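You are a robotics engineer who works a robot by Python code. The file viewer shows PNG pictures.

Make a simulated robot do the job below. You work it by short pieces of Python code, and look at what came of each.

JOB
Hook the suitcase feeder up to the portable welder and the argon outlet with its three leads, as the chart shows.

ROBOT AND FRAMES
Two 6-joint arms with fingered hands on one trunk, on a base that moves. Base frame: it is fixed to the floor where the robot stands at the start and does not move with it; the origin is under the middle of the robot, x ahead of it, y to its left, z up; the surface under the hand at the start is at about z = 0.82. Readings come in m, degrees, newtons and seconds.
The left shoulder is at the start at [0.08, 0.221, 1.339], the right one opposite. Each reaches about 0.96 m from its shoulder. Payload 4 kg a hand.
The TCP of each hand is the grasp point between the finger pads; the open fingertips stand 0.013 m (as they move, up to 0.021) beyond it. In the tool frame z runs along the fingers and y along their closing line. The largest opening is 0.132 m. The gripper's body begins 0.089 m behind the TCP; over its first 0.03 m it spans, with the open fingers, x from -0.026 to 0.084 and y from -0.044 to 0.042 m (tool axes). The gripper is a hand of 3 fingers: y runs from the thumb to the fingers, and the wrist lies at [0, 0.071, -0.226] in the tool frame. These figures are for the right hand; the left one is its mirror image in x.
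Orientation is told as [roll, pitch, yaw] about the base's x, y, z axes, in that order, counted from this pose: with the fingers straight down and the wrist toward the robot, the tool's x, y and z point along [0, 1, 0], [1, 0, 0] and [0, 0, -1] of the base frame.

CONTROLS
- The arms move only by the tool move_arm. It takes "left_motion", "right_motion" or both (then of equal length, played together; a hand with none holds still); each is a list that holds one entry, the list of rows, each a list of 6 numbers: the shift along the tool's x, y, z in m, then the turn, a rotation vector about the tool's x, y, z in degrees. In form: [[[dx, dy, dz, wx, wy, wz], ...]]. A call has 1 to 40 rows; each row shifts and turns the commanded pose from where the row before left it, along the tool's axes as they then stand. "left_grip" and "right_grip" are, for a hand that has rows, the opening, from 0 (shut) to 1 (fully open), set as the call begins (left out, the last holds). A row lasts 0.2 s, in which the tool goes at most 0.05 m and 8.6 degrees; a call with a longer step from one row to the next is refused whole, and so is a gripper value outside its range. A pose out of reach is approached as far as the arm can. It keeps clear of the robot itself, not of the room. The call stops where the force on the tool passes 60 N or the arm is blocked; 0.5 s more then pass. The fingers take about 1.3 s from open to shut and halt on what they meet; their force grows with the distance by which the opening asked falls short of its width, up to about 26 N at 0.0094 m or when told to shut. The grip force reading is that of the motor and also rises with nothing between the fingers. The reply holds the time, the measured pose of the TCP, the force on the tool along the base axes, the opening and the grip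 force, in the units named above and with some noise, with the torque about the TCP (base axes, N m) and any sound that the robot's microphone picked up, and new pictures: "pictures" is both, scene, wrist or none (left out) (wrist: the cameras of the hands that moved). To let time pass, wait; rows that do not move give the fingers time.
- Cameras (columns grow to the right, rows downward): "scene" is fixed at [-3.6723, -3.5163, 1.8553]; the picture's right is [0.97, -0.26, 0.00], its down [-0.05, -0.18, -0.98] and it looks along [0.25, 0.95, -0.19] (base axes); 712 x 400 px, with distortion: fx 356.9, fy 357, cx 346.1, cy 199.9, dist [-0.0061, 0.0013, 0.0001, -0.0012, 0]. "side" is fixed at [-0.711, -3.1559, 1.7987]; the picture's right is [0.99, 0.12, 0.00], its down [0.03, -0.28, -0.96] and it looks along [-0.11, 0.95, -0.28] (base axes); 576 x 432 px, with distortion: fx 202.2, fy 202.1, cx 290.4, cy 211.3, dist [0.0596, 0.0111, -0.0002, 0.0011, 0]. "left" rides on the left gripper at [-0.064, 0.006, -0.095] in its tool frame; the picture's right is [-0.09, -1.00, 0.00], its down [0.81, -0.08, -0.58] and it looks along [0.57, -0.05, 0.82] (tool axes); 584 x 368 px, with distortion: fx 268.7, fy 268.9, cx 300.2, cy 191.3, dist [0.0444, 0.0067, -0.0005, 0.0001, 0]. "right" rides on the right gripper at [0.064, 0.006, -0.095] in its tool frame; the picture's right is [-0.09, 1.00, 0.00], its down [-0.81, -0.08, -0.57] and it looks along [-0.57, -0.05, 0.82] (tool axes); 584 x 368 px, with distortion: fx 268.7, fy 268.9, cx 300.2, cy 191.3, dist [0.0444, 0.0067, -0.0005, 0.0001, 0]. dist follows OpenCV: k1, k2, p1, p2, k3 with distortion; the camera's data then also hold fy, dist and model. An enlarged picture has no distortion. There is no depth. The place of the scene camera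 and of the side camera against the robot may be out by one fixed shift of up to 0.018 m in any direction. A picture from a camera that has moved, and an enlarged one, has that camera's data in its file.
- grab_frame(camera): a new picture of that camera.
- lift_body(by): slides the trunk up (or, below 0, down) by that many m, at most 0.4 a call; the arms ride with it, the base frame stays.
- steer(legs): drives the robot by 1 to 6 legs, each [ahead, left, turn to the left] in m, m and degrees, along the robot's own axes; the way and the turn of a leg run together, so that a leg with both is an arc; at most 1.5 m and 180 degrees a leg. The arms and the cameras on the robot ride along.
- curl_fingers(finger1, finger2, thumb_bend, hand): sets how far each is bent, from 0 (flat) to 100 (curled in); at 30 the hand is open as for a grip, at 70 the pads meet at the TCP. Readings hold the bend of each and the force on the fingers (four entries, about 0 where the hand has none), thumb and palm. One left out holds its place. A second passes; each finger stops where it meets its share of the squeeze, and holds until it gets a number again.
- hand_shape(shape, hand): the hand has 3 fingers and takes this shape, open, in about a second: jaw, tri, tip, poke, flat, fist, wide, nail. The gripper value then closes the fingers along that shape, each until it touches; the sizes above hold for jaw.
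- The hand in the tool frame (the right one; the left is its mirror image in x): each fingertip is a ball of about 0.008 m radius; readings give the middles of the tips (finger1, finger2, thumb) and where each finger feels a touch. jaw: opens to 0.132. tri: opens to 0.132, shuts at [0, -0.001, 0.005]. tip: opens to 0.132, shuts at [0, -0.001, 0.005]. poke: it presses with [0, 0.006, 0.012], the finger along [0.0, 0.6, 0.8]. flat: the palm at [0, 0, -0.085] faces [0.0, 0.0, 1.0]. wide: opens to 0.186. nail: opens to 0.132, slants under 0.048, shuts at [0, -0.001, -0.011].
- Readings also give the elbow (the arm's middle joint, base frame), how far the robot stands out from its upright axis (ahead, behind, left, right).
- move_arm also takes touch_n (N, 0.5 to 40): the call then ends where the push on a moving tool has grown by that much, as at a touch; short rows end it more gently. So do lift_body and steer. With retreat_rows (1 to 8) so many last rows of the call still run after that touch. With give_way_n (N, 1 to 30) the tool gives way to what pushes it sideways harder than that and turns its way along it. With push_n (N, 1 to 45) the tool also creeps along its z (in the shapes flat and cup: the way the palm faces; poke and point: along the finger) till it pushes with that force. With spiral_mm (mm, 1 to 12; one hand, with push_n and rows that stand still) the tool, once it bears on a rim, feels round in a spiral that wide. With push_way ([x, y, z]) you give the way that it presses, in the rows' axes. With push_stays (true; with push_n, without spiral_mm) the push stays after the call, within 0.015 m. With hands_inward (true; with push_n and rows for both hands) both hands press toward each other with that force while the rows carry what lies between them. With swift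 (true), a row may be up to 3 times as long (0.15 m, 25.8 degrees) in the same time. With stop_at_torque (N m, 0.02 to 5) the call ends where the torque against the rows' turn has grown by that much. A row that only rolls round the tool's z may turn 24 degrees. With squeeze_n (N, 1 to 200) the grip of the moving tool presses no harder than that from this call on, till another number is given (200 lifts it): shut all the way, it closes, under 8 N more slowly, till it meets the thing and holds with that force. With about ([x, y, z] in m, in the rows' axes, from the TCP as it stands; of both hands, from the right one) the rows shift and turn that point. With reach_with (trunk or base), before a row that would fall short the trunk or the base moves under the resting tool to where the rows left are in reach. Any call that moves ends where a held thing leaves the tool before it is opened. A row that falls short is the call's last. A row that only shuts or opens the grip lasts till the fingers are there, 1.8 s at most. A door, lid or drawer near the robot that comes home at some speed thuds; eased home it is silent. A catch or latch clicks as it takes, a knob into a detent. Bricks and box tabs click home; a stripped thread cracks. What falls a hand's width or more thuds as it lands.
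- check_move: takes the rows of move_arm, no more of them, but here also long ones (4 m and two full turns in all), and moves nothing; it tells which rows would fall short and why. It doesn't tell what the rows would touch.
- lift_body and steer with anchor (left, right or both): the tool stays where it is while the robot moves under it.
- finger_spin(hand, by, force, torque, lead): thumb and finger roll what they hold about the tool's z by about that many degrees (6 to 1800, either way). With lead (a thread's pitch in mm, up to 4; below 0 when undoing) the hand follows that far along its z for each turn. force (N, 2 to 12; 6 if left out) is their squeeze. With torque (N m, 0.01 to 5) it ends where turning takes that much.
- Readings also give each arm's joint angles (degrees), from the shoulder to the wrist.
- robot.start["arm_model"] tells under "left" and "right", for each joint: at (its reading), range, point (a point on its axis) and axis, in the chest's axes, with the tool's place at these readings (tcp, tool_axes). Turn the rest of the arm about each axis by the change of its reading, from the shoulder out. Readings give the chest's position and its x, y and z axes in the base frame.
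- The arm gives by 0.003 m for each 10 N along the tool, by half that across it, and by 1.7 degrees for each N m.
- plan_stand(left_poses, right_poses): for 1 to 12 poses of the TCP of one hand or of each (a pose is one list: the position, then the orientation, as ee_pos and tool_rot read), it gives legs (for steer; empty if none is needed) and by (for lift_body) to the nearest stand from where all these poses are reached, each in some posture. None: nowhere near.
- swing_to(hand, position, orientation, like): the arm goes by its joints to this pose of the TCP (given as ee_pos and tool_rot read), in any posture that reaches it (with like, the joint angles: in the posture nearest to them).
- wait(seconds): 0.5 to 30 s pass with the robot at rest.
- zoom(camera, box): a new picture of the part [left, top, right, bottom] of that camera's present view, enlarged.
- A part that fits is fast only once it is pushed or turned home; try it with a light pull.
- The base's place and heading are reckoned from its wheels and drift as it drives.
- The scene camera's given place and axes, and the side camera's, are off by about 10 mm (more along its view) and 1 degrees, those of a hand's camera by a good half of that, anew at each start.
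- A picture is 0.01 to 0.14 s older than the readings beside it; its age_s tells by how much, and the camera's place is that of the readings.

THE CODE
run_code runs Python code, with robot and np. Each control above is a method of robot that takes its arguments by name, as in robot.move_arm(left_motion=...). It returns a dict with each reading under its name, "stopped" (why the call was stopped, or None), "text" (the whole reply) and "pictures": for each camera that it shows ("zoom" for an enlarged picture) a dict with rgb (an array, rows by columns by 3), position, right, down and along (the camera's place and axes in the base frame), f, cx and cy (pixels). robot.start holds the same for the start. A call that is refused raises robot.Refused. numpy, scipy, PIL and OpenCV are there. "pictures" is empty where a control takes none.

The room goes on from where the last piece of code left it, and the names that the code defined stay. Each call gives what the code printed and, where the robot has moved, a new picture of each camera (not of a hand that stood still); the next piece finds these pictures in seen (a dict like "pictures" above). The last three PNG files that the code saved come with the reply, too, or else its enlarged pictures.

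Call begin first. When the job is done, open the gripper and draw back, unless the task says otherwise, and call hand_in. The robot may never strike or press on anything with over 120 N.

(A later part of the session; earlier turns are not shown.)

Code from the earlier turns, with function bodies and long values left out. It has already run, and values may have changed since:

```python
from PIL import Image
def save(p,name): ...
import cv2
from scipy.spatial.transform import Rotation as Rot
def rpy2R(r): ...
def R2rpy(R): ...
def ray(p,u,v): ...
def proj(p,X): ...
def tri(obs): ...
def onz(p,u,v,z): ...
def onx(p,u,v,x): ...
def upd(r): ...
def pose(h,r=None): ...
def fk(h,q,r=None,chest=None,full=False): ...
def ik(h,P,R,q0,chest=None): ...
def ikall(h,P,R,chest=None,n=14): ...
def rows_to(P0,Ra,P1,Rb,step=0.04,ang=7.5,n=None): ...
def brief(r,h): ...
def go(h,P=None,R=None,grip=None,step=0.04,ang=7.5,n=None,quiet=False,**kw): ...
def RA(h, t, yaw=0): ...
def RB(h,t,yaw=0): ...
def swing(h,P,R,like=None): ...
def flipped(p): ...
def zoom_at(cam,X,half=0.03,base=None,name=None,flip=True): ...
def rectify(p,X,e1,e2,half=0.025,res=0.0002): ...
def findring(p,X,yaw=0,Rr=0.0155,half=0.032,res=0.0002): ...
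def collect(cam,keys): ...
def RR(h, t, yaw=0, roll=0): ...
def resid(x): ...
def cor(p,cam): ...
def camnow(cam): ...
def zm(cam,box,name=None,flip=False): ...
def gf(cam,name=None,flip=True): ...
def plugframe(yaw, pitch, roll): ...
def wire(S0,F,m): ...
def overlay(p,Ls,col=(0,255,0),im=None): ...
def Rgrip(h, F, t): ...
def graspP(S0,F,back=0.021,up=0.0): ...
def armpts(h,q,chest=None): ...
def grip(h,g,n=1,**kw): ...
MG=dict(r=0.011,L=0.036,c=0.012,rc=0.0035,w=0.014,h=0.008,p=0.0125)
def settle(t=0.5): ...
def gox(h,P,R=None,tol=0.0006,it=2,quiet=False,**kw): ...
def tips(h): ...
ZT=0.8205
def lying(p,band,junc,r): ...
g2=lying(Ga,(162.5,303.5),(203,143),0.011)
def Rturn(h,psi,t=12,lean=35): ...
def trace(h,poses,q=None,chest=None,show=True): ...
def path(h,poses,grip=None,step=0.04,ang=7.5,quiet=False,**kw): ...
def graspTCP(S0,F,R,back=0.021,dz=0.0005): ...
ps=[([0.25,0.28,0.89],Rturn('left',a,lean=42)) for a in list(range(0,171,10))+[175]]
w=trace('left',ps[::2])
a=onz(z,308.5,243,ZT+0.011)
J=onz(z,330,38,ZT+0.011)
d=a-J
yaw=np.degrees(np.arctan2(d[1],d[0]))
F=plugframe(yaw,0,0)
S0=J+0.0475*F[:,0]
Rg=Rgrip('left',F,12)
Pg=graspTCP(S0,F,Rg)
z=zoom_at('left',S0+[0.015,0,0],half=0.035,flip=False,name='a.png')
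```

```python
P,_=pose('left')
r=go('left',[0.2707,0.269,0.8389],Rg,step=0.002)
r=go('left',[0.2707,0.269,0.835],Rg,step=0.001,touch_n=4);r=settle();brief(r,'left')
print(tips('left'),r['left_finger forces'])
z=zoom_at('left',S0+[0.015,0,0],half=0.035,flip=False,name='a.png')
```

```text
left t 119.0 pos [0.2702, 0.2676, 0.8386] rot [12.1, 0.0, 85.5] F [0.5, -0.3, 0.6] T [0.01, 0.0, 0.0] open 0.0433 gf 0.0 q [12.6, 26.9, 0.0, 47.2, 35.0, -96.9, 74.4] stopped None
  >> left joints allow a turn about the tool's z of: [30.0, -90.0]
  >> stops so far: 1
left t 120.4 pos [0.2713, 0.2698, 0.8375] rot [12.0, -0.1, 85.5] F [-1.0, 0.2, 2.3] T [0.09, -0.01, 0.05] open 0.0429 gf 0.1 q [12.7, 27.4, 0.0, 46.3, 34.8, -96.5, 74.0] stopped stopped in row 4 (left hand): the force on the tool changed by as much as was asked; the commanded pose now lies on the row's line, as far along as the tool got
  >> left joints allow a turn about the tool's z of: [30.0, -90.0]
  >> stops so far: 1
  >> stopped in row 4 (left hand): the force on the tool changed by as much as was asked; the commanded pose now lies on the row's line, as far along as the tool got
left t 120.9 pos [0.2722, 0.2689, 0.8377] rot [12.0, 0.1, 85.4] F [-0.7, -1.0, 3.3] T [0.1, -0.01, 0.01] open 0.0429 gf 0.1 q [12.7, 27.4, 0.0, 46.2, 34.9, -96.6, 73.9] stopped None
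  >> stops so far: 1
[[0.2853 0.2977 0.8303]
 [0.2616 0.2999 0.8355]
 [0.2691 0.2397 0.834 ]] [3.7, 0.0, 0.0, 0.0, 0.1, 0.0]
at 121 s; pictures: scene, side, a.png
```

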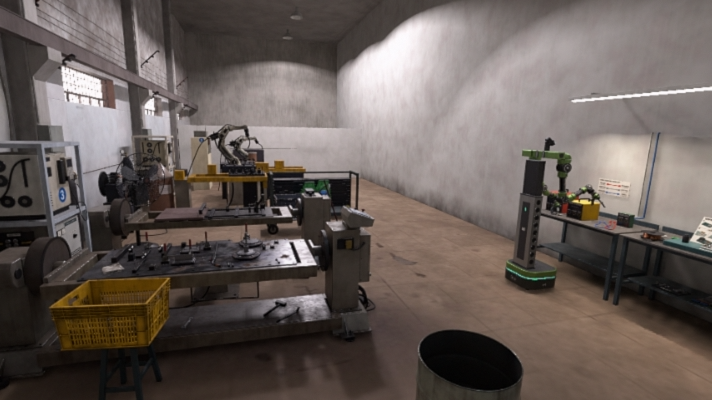

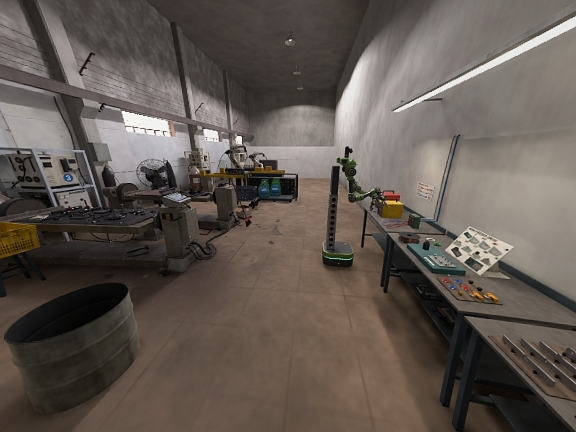

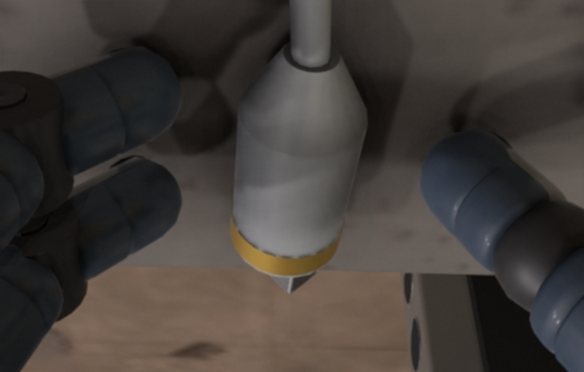

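```python
r=go('left',[0.2702,0.2692,0.8385],Rg,step=0.002)
r=grip('left',0.0,squeeze_n=10);brief(r,'left');print(r['left_finger forces'],tips('left'))
za=zoom_at('left',S0+[0.015,0,0],half=0.035,flip=False)
r=grip('left',0.0,n=3,squeeze_n=200);brief(r,'left');print(r['left_finger forces'],tips('left'))
zb=zoom_at('left',S0+[0.015,0,0],half=0.035,flip=False)
Image.fromarray(np.vstack([za['rgb'],zb['rgb']])).save('a.png')
```

```text
left t 121.8 pos [0.2707, 0.2688, 0.8383] rot [11.9, 0.3, 85.4] F [0.4, -0.1, 2.2] T [0.08, -0.05, -0.03] open 0.0431 gf 0.1 q [12.9, 26.8, 0.0, 47.3, 35.0, -97.2, 74.0] stopped None
  >> left joints allow a turn about the tool's z of: [30.0, -90.0]
  >> stops so far: 1
left t 123.5 pos [0.27, 0.2699, 0.8374] rot [12.0, 0.4, 85.4] F [-0.6, 1.0, 1.7] T [0.05, 0.0, -0.01] open 0.019 gf 10.0 q [12.9, 26.8, 0.0, 47.2, 35.0, -97.2, 74.0] stopped None
  >> left joints allow a turn about the tool's z of: [30.0, -90.0]
  >> stops so far: 1
[6.1, 4.9, 0.0, 0.0, 9.1, 0.1] [[0.2816 0.2862 0.8299]
 [0.2585 0.2884 0.8354]
 [0.2689 0.2531 0.8352]]
left t 124.3 pos [0.27, 0.2702, 0.8374] rot [12.0, 0.4, 85.4] F [0.0, -0.5, 0.2] T [-0.03, 0.04, -0.03] open 0.0183 gf 26.4 q [13.0, 26.8, 0.0, 47.1, 35.0, -97.2, 74.0] stopped None
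  >> left joints allow a turn about the tool's z of: [30.0, -90.0]
  >> stops so far: 1
[12.7, 12.0, 0.0, 0.0, 24.3, 0.1] [[0.2816 0.2865 0.8299]
 [0.259  0.2873 0.8343]
 [0.2671 0.2553 0.8349]]
at 124 s; pictures: scene, left, side, a.png
```

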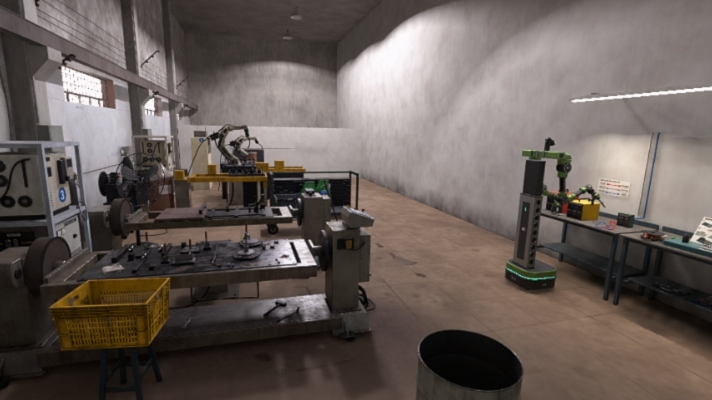

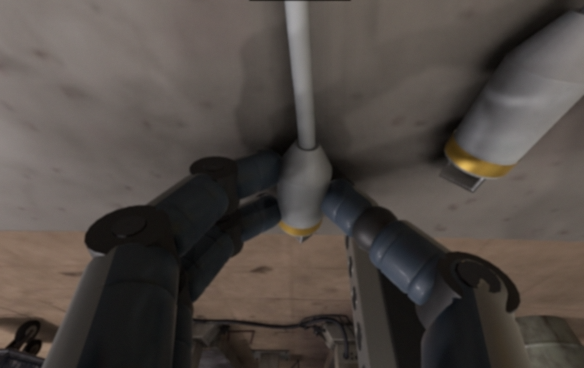

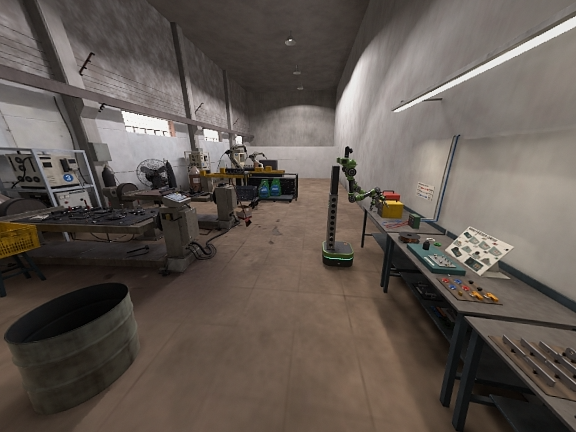

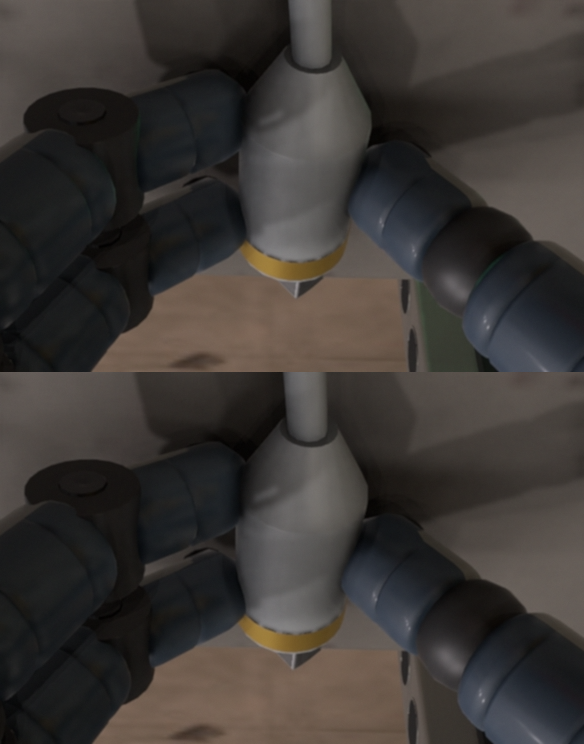

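```python
Pn,_=pose('left')
go('left',Pn+[0,0,0.03],Rg,step=0.01)
angs=list(range(170,-1,-10))
ps=[([0.27+0.04*(1-a/170),0.33-0.05*(a/170)**2,0.875+0.025*(1-a/170)],Rturn('left',a,lean=36)) for a in angs]
w=trace('left',ps[::2]);print(w)
if w<0.01:
    path('left',ps[:9],step=0.02,ang=5)
    z=robot.zoom(camera='scene',box=[548,190,588,220]); save(z['pictures']['zoom'],'b.png')
    path('left',ps[9:],step=0.02,ang=5)
    gf('left','a.png')
    z=robot.zoom(camera='side',box=[360,190,400,220]); save(z['pictures']['zoom'],'c.png')
```

```text
left t 125.7 pos [0.2683, 0.2686, 0.8628] rot [12.0, -0.1, 84.9] F [0.3, 0.3, -0.5] T [-0.01, -0.01, -0.02] open 0.0002 gf 1.1 q [12.7, 24.6, 0.0, 55.1, 35.1, -101.9, 77.2] stopped stopped in row 4 (left hand): the held thing left the tool; the commanded pose is now the measured one
  >> left joints allow a turn about the tool's z of: [70.0, -90.0]
  >> stops so far: 1
  >> stopped in row 4 (left hand): the held thing left the tool; the commanded pose is now the measured one
[0.27  0.28  0.875] [  14.   21.   63.   34. -104.   71.] 0.0 el [-0.02  0.26  1.17] wr [0.304 0.342 1.101]
[0.275 0.291 0.878] [  13.   16.   73.   26. -107.   50.] 0.0 el [-0.05  0.25  1.16] wr [0.279 0.329 1.111]
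[0.279 0.301 0.881] [  11.   11.   80.   15. -105.   31.] 0.0 el [-0.08  0.24  1.15] wr [0.252 0.31  1.116]
[0.284 0.309 0.884] [   9.    7.   85.    3. -100.   14.] 0.0 el [-0.11  0.24  1.14] wr [0.23  0.289 1.113]
[0.289 0.316 0.887] [  7.   4.  87. -10. -95.   0.] 0.0 el [-0.12  0.23  1.14] wr [0.216 0.269 1.107]
[0.294 0.322 0.89 ] [  4.   4.  87. -22. -91. -14.] 0.0 el [-0.13  0.23  1.14] wr [0.213 0.253 1.101]
[0.298 0.326 0.893] [  3.   4.  86. -32. -88. -30.] 0.0 el [-0.12  0.23  1.14] wr [0.217 0.244 1.099]
[0.303 0.328 0.896] [  3.   6.  84. -39. -85. -51.] 0.0 el [-0.11  0.23  1.14] wr [0.23  0.244 1.104]
[0.308 0.33  0.899] [  4.   9.  82. -41. -81. -74.] 0.0 el [-0.09  0.23  1.14] wr [0.25  0.252 1.114]
2.225022205139252e-10
left t 131.6 pos [0.2897, 0.3164, 0.8868] rot [11.8, -36.1, 0.1] F [-0.3, -0.6, 0.1] T [0.01, 0.0, 0.01] open 0.0002 gf 25.9 q [6.8, 3.9, 0.0, 87.8, -9.6, -95.0, 0.1] stopped None
  >> left joints allow a turn about the tool's z of: [170.0, -170.0]
  >> stops so far: 1
left t 137.6 pos [0.308, 0.3314, 0.8993] rot [12.1, 0.3, -89.9] F [0.0, -0.1, 0.1] T [-0.01, 0.03, -0.01] open 0.0002 gf 25.7 q [4.9, 10.6, 0.0, 81.4, -40.0, -79.2, -87.0] stopped None
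  >> left joints allow a turn about the tool's z of: [70.0, -80.0]
  >> stops so far: 1
at 138 s; pictures: scene, left, side, b.png, a.png, c.png
```

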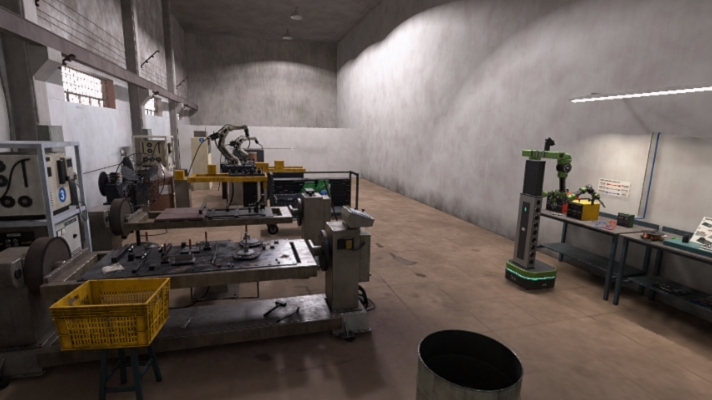

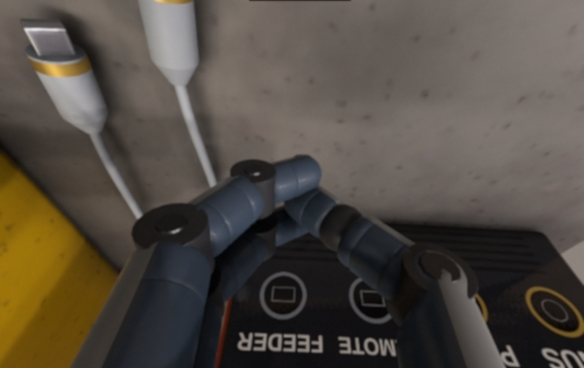

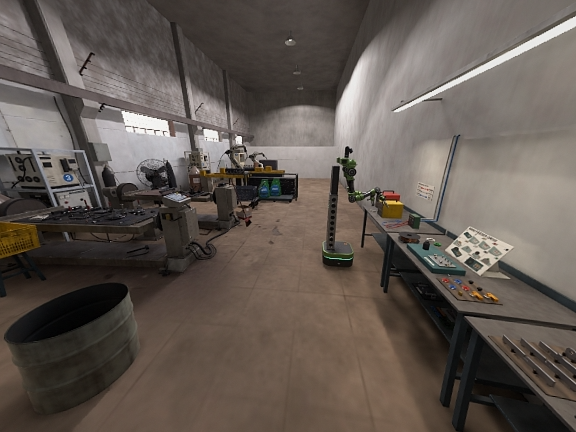

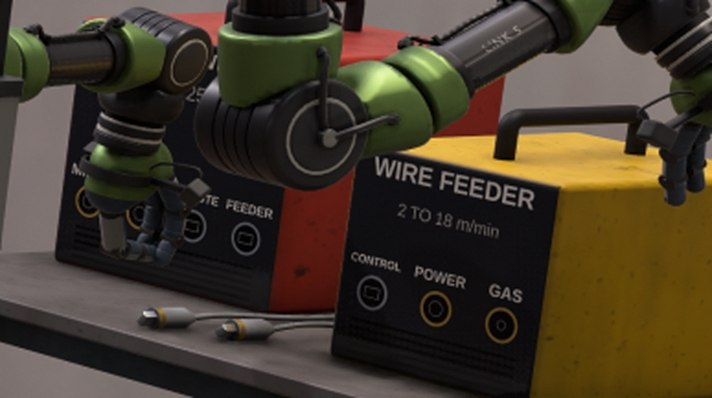

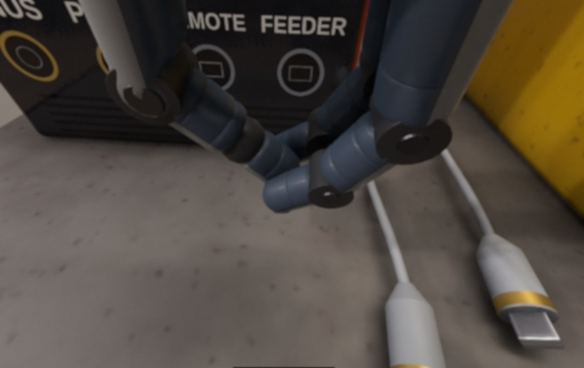

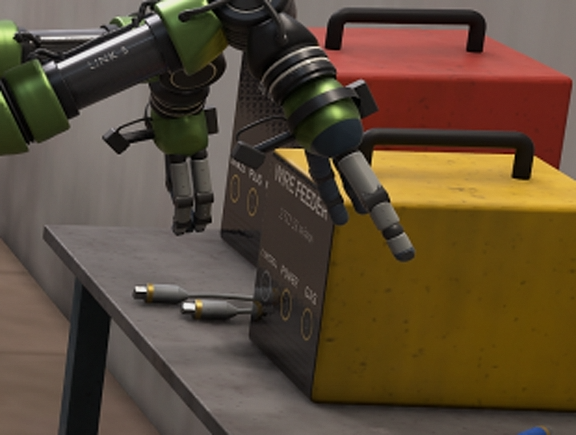

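```python
go('left',[0.275,0.25,0.92],RR('left',0),grip=0.6,quiet=True);settle()
Ga=zoom_at('left',[0.285,0.24,0.83],half=0.055)
im=overlay(Ga,wire(S0,plugframe(yaw,0,45),MG));im=overlay(Ga,wire(g2[0],plugframe(g2[1],0,45),MG),col=(255,0,0),im=im)
Image.fromarray(np.vstack([Ga['rgb'],im])).save('a.png')
ims=[]
for sh in ('tri','tip','nail','jaw'):
    r=upd(robot.hand_shape(shape=sh,hand='left'))
    r=grip('left',0.17);print(sh,r['left_opening'],r['left_bend'],r['left_fingertips'])
    ims.append(gf('left')['rgb'])
Image.fromarray(np.vstack([np.hstack(ims[:2]),np.hstack(ims[2:])])).save('b.png')
```

```text
tri 0.0212 [65.0, 65.0, 64.0] [[-0.0111, 0.0162, 0.0034], [0.0119, 0.0155, 0.0041], [0.0003, -0.0162, 0.0027]]
tip 0.0227 [63.0, 63.0, 63.0] [[-0.0122, 0.0188, 0.0051], [0.0115, 0.0191, 0.0046], [0.0006, -0.0196, 0.0038]]
nail 0.0225 [69.0, 68.0, 48.0] [[-0.0124, 0.0188, -0.0099], [0.0118, 0.0205, -0.0113], [-0.0003, -0.0206, -0.0121]]
jaw 0.0221 [63.0, 63.0, 63.0] [[-0.0119, 0.0194, 0.0052], [0.0115, 0.0198, 0.0053], [-0.0003, -0.02, 0.0043]]
at 153 s; pictures: scene, left, side, a.png, b.png
```

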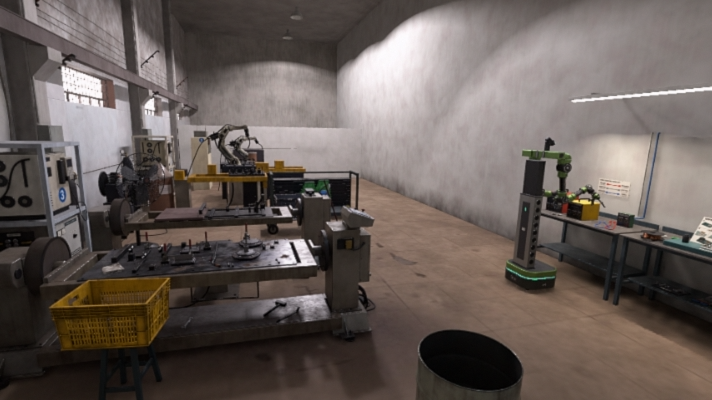

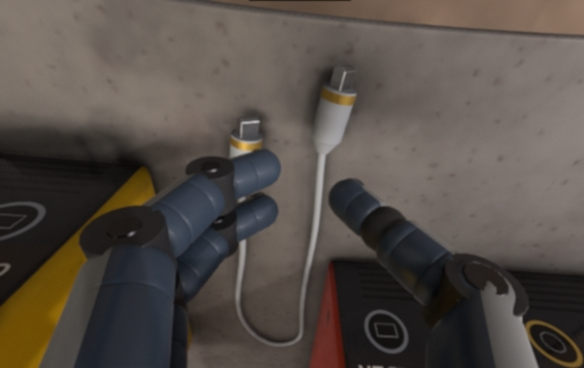

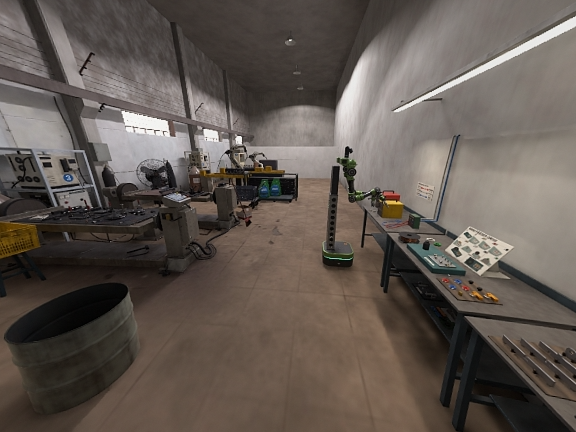

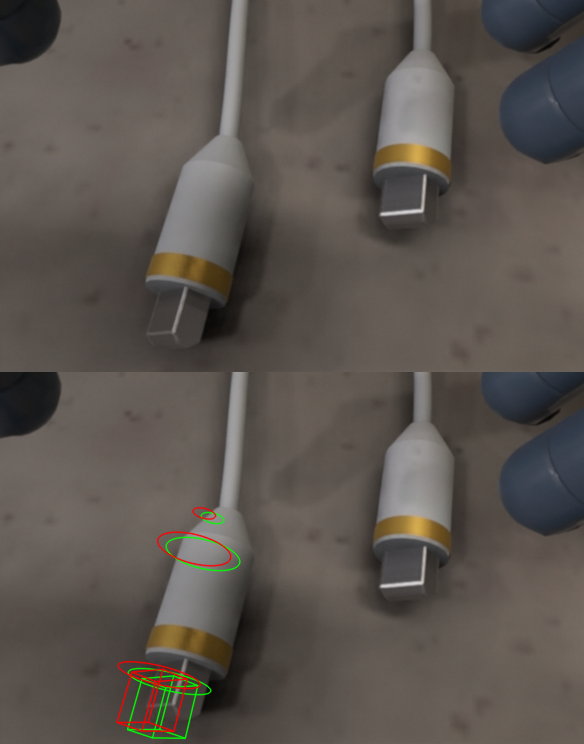

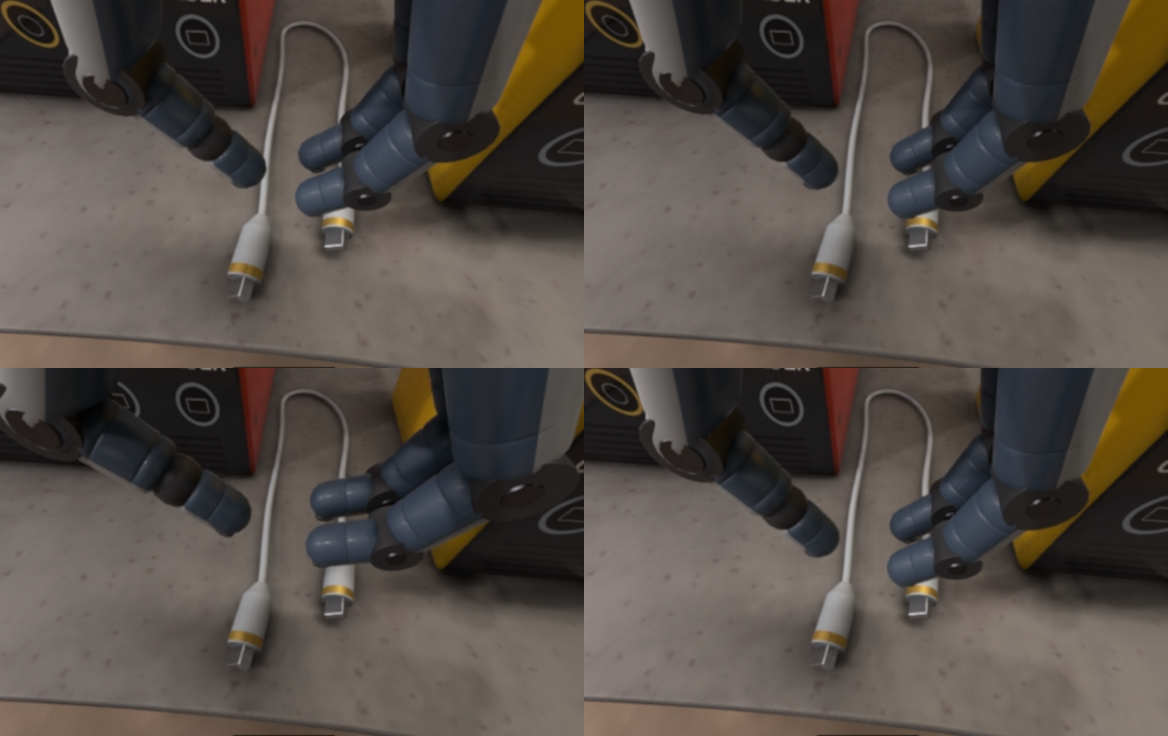

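```python
ps=[([0.2,-0.2,1.02],RR('right',30,10)),([0.2,-0.05,0.97],RR('right',33,45)),([0.2,0.06,0.91],RR('right',35,70))]
print(trace('right',ps))
path('right',ps,grip=1.0)
ps=[([0.25,0.28,0.89],Rturn('left',a,lean=42)) for a in list(range(0,171,10))+[175]]
path('left',ps,grip=0.3)
def Rgrip(h,F,t,roll=0):
    # roll>0 lowers the thumb side
    s=-1 if h=='left' else 1
    return F@Rot.from_euler('x',s*roll,degrees=True).as_matrix()@RA(h,t)
ZT=0.8215
S0=np.array([0.249,0.2665,ZT+0.011]);F=plugframe(174,0,0);Rg=Rgrip('left',F,12,4);print(Rg)
Pg=graspTCP(S0,F,Rg,back=0.019)
gox('left',Pg+[0,0,0.02],Rg)
z=zoom_at('left',S0+[0.015,0,0],half=0.035,flip=False)
Image.fromarray(np.vstack([z['rgb'],overlay(z,wire(S0,plugframe(174,0,45),MG))])).save('a.png')
zr=zoom_at('right',S0+[0.015,0,0.01],half=0.04);Image.fromarray(np.vstack([zr['rgb'],overlay(zr,wire(S0,plugframe(174,0,45),MG))])).save('b.png')
```

```text
[ 0.2  -0.2   1.02] [-15. -15. 124. -42. -85. -80.] 0.0 el [-0.25 -0.23  1.14] wr [ 0.077 -0.15   1.215]
[ 0.2  -0.05  0.97] [-28. -14. 115. -34. -62. -90.] 0.0 el [-0.24 -0.25  1.14] wr [ 0.063 -0.087  1.159]
[0.2  0.06 0.91] [ -33.   -7.   97.  -22.  -43. -104.] 0.0 el [-0.2  -0.22  1.13] wr [ 0.089 -0.037  1.095]
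9.885805409579243e-14
right t 156.5 pos [0.2013, 0.06, 0.9088] rot [-35.1, 0.3, 160.1] F [-0.2, 0.3, -0.1] T [0.0, -0.03, 0.0] open 0.1319 gf 0.1 q [-33.6, -7.2, 0.0, 97.3, -22.5, -42.5, -103.5] stopped None
  >> right joints allow a turn about the tool's z of: [310.0, -30.0]
  >> stops so far: 1
left t 164.4 pos [0.251, 0.2842, 0.8892] rot [8.4, -0.4, 84.7] F [0.1, -0.2, 0.0] T [-0.04, 0.04, 0.01] open 0.0398 gf 0.1 q [15.1, 18.2, 0.0, 70.1, 35.9, -107.5, 78.0] stopped None
  >> left joints allow a turn about the tool's z of: [10.0, -90.0]
  >> stops so far: 1
[[-0.9743  0.1043 -0.1996]
 [ 0.0878  0.9921  0.0896]
 [ 0.2074  0.0698 -0.9758]]
left t 167.7 pos [0.2689, 0.2646, 0.8577] rot [11.9, -3.9, 84.1] F [-0.6, 1.2, -0.7] T [0.01, 0.04, 0.01] open 0.0398 gf 0.1 q [10.4, 23.7, 0.0, 56.5, 32.1, -100.1, 78.6] stopped None
  >> left joints allow a turn about the tool's z of: [70.0, -90.0]
  >> stops so far: 1
at 168 s; pictures: scene, right, left, side, a.png, b.png
```

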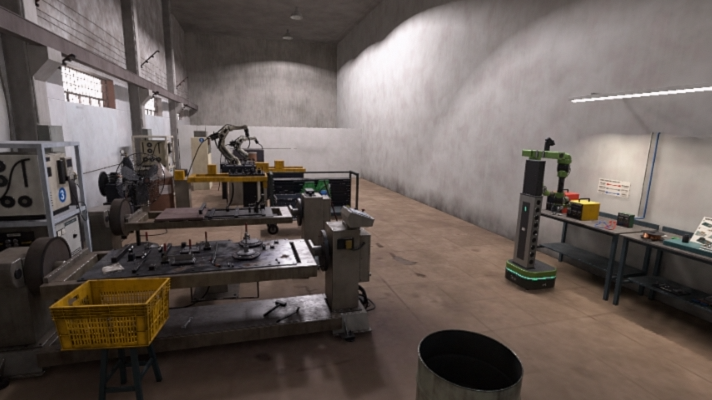

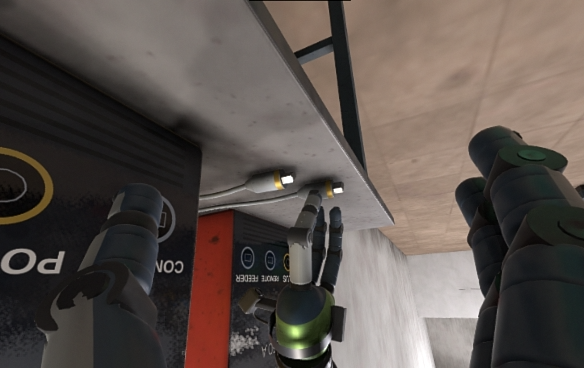

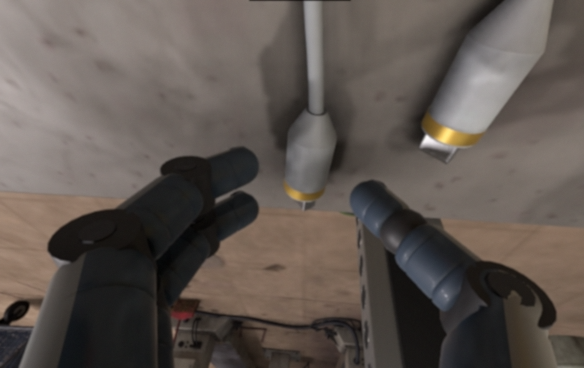

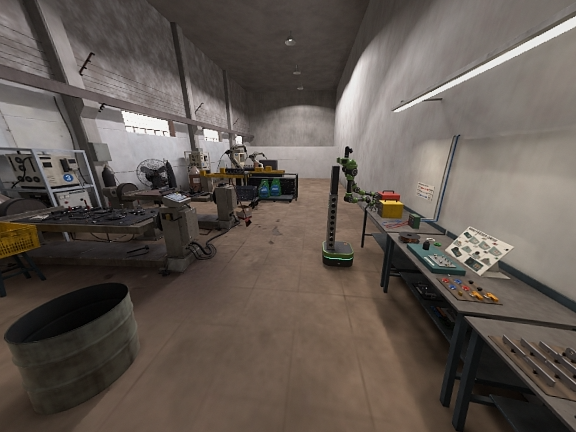

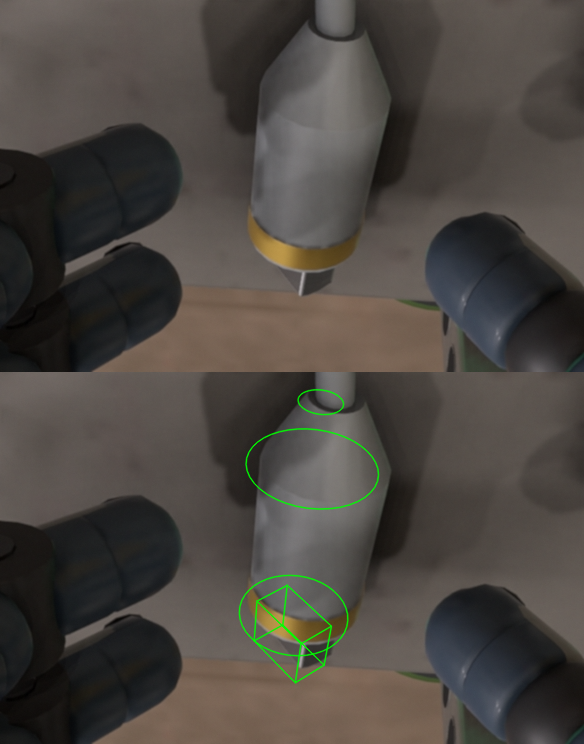

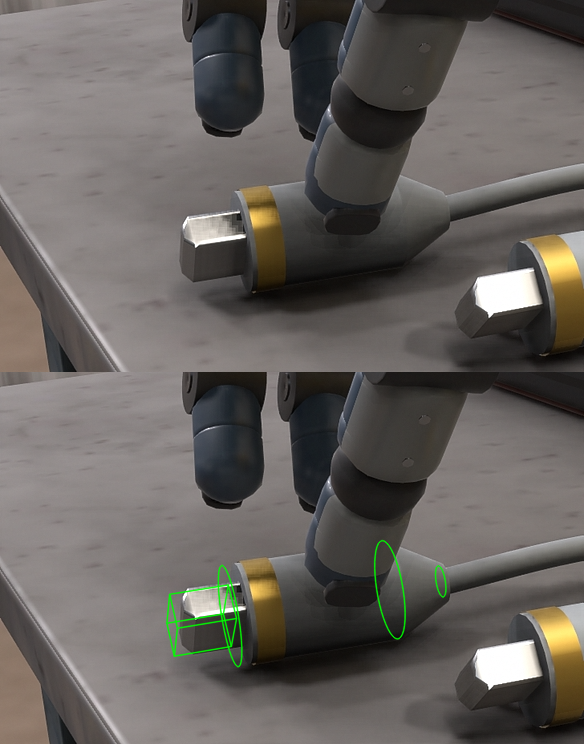

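```python
S0=np.array([0.250,0.2645,0.831]);Pg=graspTCP(S0,F,Rg,back=0.019)
gox('left',Pg+[0,0,0.006],Rg,step=0.008)
r=go('left',Pg-[0,0,0.003],Rg,step=0.0015,touch_n=4);r=settle();brief(r,'left')
print(Pg,tips('left'),r['left_finger forces'])
def two(X,name='a.png',h='left',half=0.03):
    o='right' if h=='left' else 'left'
    a=zoom_at(h,X,half=half,flip=False);b=zoom_at(o,X,half=half)
    ims=[x['rgb'] for x in (a,b) if x is not None]
    W=max(i.shape[1] for i in ims);ims=[np.pad(i,((0,0),(0,W-i.shape[1]),(0,0))) for i in ims]
    if name: Image.fromarray(np.vstack(ims)).save(name)
    return a,b
two(S0+[0.018,0,0.003]);
```

```text
left t 170.6 pos [0.2695, 0.2619, 0.8419] rot [12.1, -4.0, 84.2] F [-0.5, -0.5, -0.2] T [0.03, -0.05, -0.04] open 0.0398 gf 0.0 q [10.2, 24.8, 0.0, 52.2, 31.7, -97.2, 77.1] stopped None
  >> left joints allow a turn about the tool's z of: [40.0, -90.0]
  >> stops so far: 1
left t 172.6 pos [0.2703, 0.262, 0.8376] rot [12.1, -3.9, 84.3] F [1.1, 0.3, 1.4] T [-0.06, 0.04, 0.04] open 0.0383 gf 0.2 q [10.2, 25.4, 0.0, 50.3, 31.8, -96.1, 76.5] stopped stopped in row 6 (left hand): the force on the tool changed by as much as was asked; the commanded pose now lies on the row's line, as far along as the tool got
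  >> left joints allow a turn about the tool's z of: [40.0, -90.0]
  >> stops so far: 1
  >> stopped in row 6 (left hand): the force on the tool changed by as much as was asked; the commanded pose now lies on the row's line, as far along as the tool got
left t 173.1 pos [0.27, 0.2623, 0.8375] rot [12.0, -4.0, 84.3] F [1.0, 0.1, 2.9] T [-0.08, -0.02, 0.04] open 0.0389 gf 0.1 q [10.3, 25.3, 0.0, 50.5, 31.8, -96.1, 76.5] stopped None
  >> stops so far: 1
[0.2699 0.2621 0.8362] [[0.2838 0.2901 0.8327]
 [0.2599 0.2913 0.8369]
 [0.2668 0.2332 0.8312]] [0.0, 0.0, 0.0, 0.0, 2.3, 0.0]
at 173 s; pictures: scene, left, side, a.png
```

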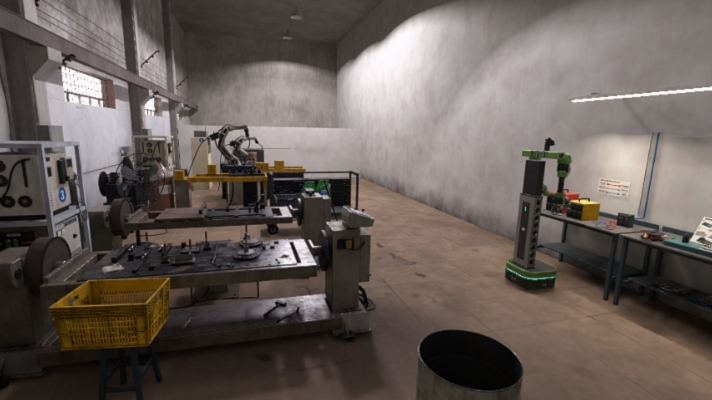

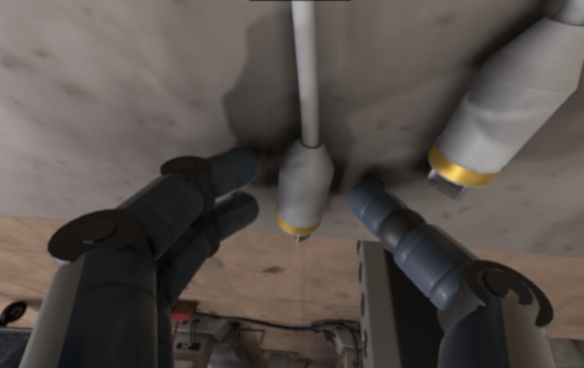

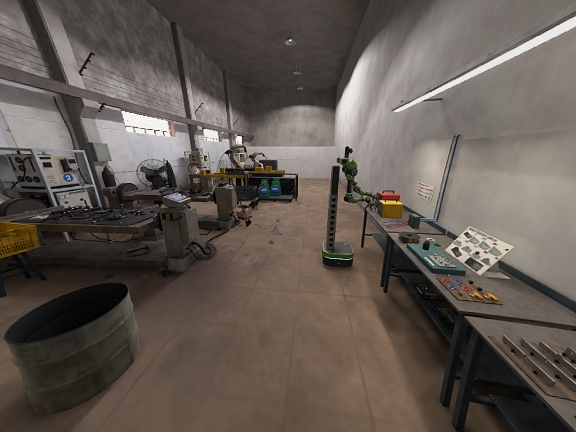

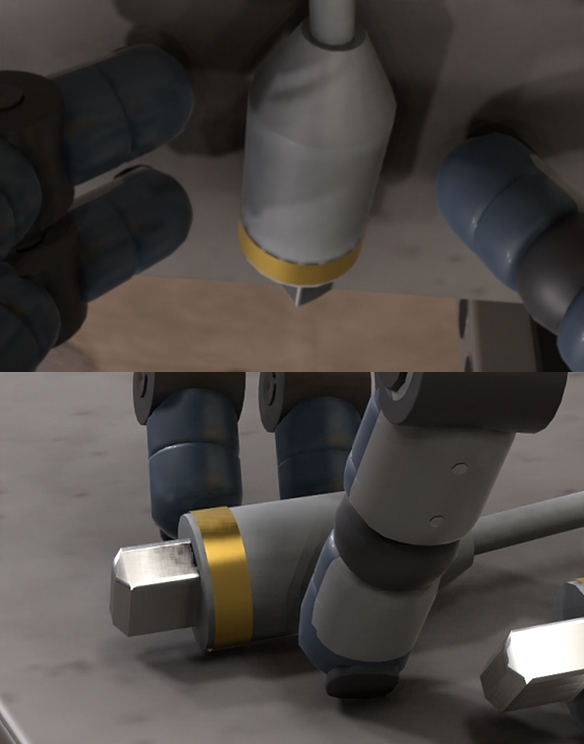

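```python
r=grip('left',0.0,n=4,squeeze_n=10,push_n=3);brief(r,'left');print(r['left_finger forces'],tips('left'))
two(S0+[0.018,0,0.003],'a.png')
P,_=pose('left')
r=go('left',P+[0,0,0.006],Rg,step=0.002);r=settle(1.0);brief(r,'left');print(r['left_finger forces'],r['left_fingertips'])
two(S0+[0.018,0,0.009],'b.png');
```

```text
left t 175.6 pos [0.2683, 0.2637, 0.8361] rot [11.9, -4.1, 84.3] F [-1.1, 0.8, 3.6] T [0.01, 0.0, -0.02] open 0.0193 gf 10.5 q [10.2, 25.4, 0.0, 50.1, 31.6, -95.9, 76.4] stopped None
  >> left joints allow a turn about the tool's z of: [40.0, -90.0]
  >> stops so far: 1
[5.6, 5.3, 0.0, 0.0, 11.2, 0.1] [[0.2806 0.2795 0.8299]
 [0.2566 0.281  0.8346]
 [0.2652 0.2473 0.8315]]
left t 176.8 pos [0.2694, 0.2626, 0.8413] rot [12.1, -4.2, 83.9] F [-0.2, 0.0, -0.3] T [-0.01, 0.01, 0.02] open 0.0193 gf 9.9 q [10.1, 25.1, 0.0, 51.4, 31.6, -97.1, 76.6] stopped None
  >> left joints allow a turn about the tool's z of: [40.0, -90.0]
  >> stops so far: 1
left t 177.8 pos [0.2696, 0.2626, 0.8414] rot [12.1, -4.2, 83.9] F [0.6, 0.6, -0.5] T [0.0, 0.0, 0.01] open 0.0193 gf 10.2 q [10.1, 25.1, 0.0, 51.4, 31.6, -97.1, 76.6] stopped None
  >> stops so far: 1
[4.6, 5.1, 0.1, 0.0, 9.6, 0.1] [[-0.012, 0.0165, 0.005], [0.0125, 0.0159, 0.0053], [0.0007, -0.0169, 0.0036]]
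at 178 s; pictures: scene, left, side, a.png, b.png
```

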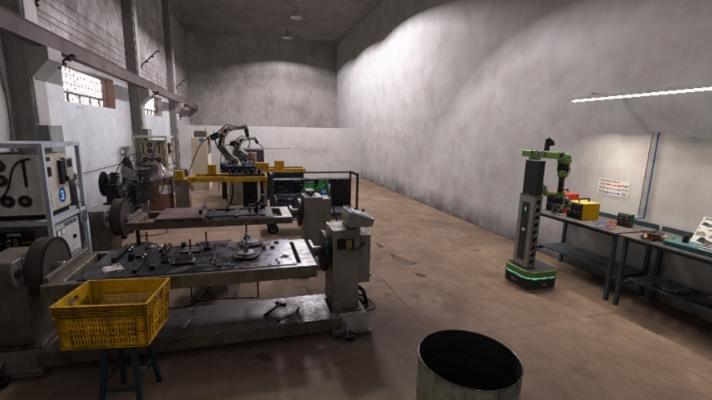

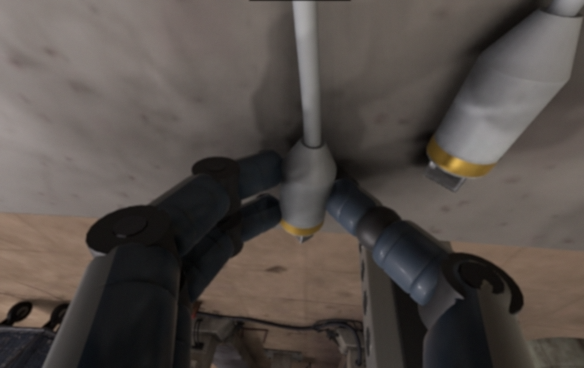

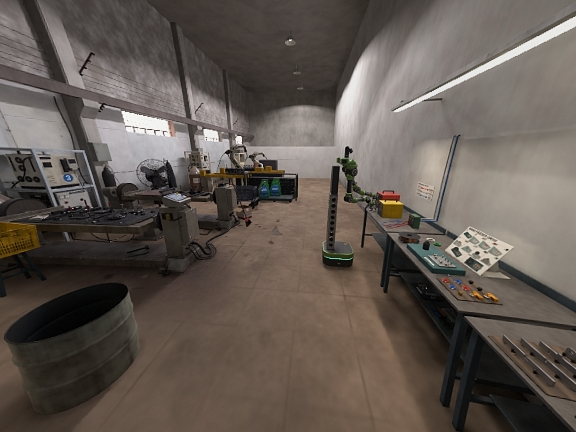

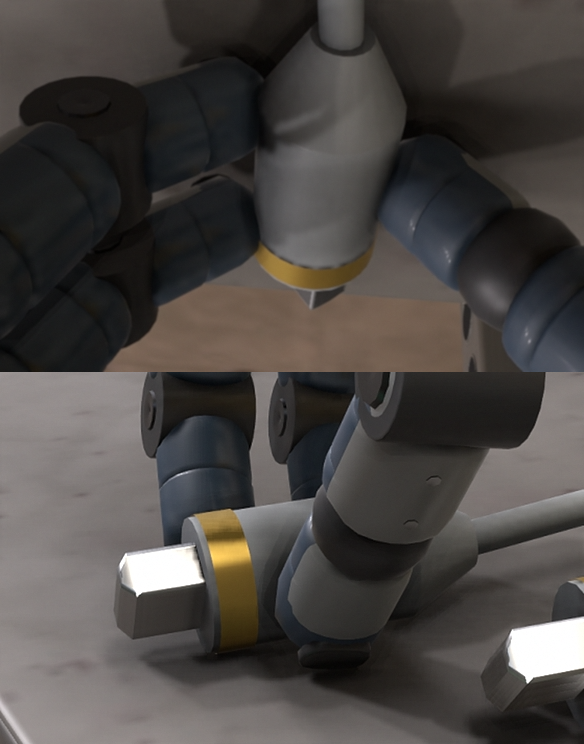

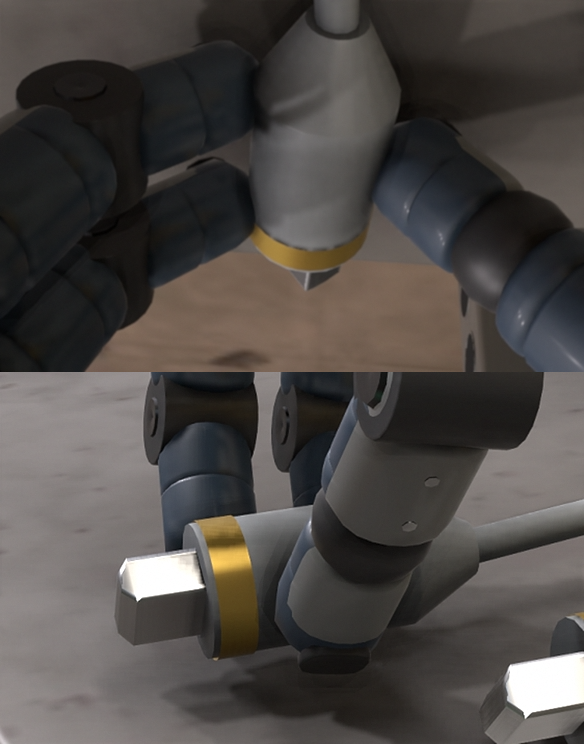

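```python
BOX={'left':[230,135,390,255],'right':[230,135,390,255]}
def inhand(h): return zm(h,BOX[h])
def shift(a,b,roi):
    x0,y0,x1,y1=roi;A=cv2.cvtColor(a['rgb'],cv2.COLOR_RGB2GRAY).astype(np.float32);B=cv2.cvtColor(b['rgb'],cv2.COLOR_RGB2GRAY).astype(np.float32)
    s=cv2.matchTemplate(B,A[y0:y1,x0:x1],cv2.TM_CCOEFF_NORMED);_,mx,_,l=cv2.minMaxLoc(s);return l[0]-x0,l[1]-y0,round(mx,2)
i0=inhand('left');print(i0['f'])
r=settle(8);i1=inhand('left');print(r['left_opening'])
r=grip('left',0.0,n=3,squeeze_n=15);r=settle(4);i2=inhand('left');print(r['left_opening'],r['left_grasp_force'],r['left_finger forces'])
for i in (i1,i2): print(shift(i0,i,(235,250,330,320)),shift(i0,i,(260,20,330,70)))
Image.fromarray(np.vstack([i0['rgb'],i1['rgb'],i2['rgb']])).save('a.png')
```

```text
835.6
0.0193
0.0187 15.1 [6.5, 6.5, 0.0, 0.1, 13.2, 0.0]
(0, 0, 1.0) (0, 0, 1.0)
(2, 0, 0.99) (3, 0, 0.99)
at 191 s; pictures: scene, side, a.png
```

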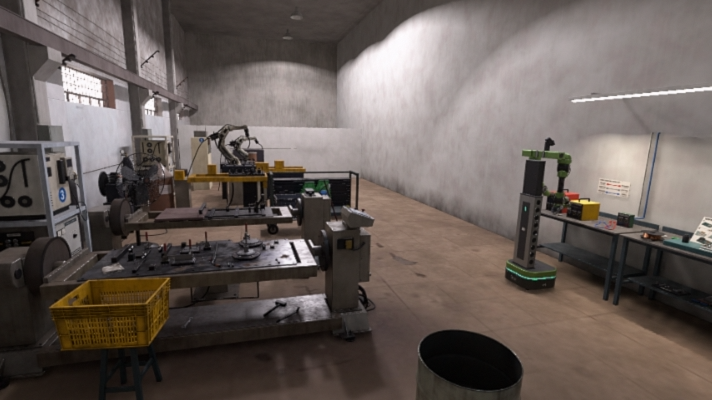

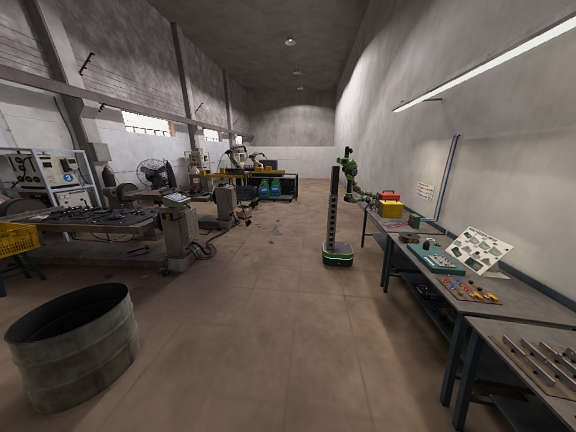

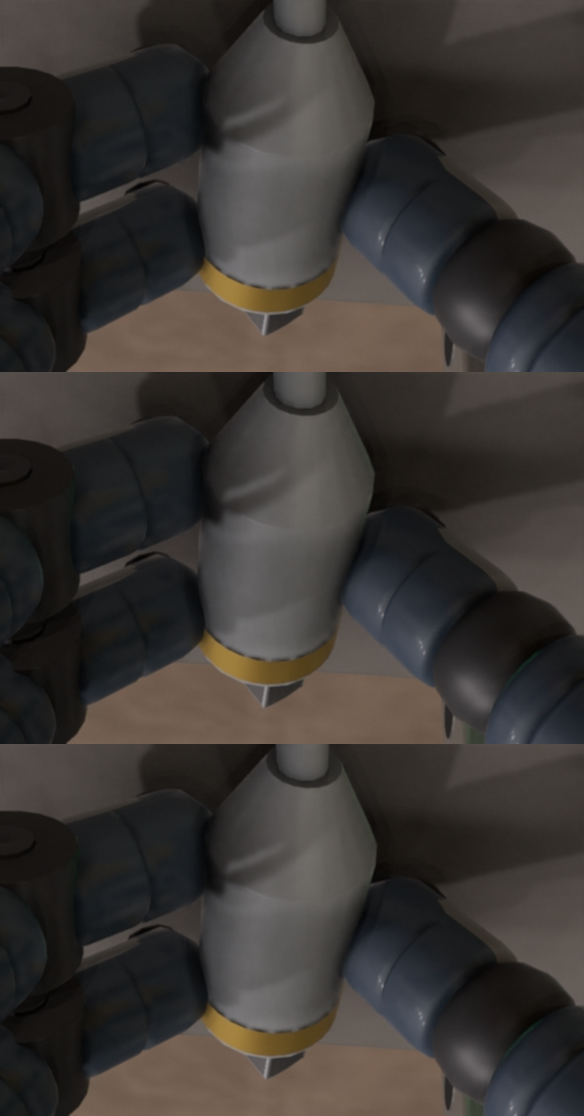

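```python
Pn,_=pose('left')
r=go('left',Pn+[0,0.005,0.03],Rg,step=0.008)
angs=list(range(170,-1,-10))
ps=[([0.27+0.04*(1-a/170),0.33-0.05*(a/170)**2,0.875+0.025*(1-a/170)],Rturn('left',a,lean=36)) for a in angs]
for k in range(0,18,3):
    if r['stopped']: break
    r=path('left',ps[k:k+3],step=0.02,ang=5,quiet=True)
    i=inhand('left');sh=shift(i2,i,(235,250,330,320));print(angs[k+2],r['left_opening'],r['left_contact_force'],sh,r['stopped'])
    if abs(sh[0])>12 or abs(sh[1])>12: break
gf('left','a.png');gf('right','b.png');save(i,'c.png')
```

```text
left t 191.9 pos [0.2679, 0.267, 0.8697] rot [12.2, -3.7, 83.9] F [-0.7, -0.2, -0.6] T [0.0, -0.03, -0.02] open 0.0187 gf 15.2 q [10.8, 23.4, 0.0, 59.1, 32.4, -102.7, 79.3] stopped None
  >> left joints allow a turn about the tool's z of: [30.0, -90.0]
  >> stops so far: 1
150 0.0187 [-1.0, -1.0, 0.1] (1, 0, 0.91) None
120 0.0187 [-0.1, -0.8, -0.7] (1, 0, 0.94) None
90 0.0181 [0.4, 0.4, -0.5] (22, -35, 0.78) None
at 199 s; pictures: scene, left, side, a.png, b.png, c.png
```

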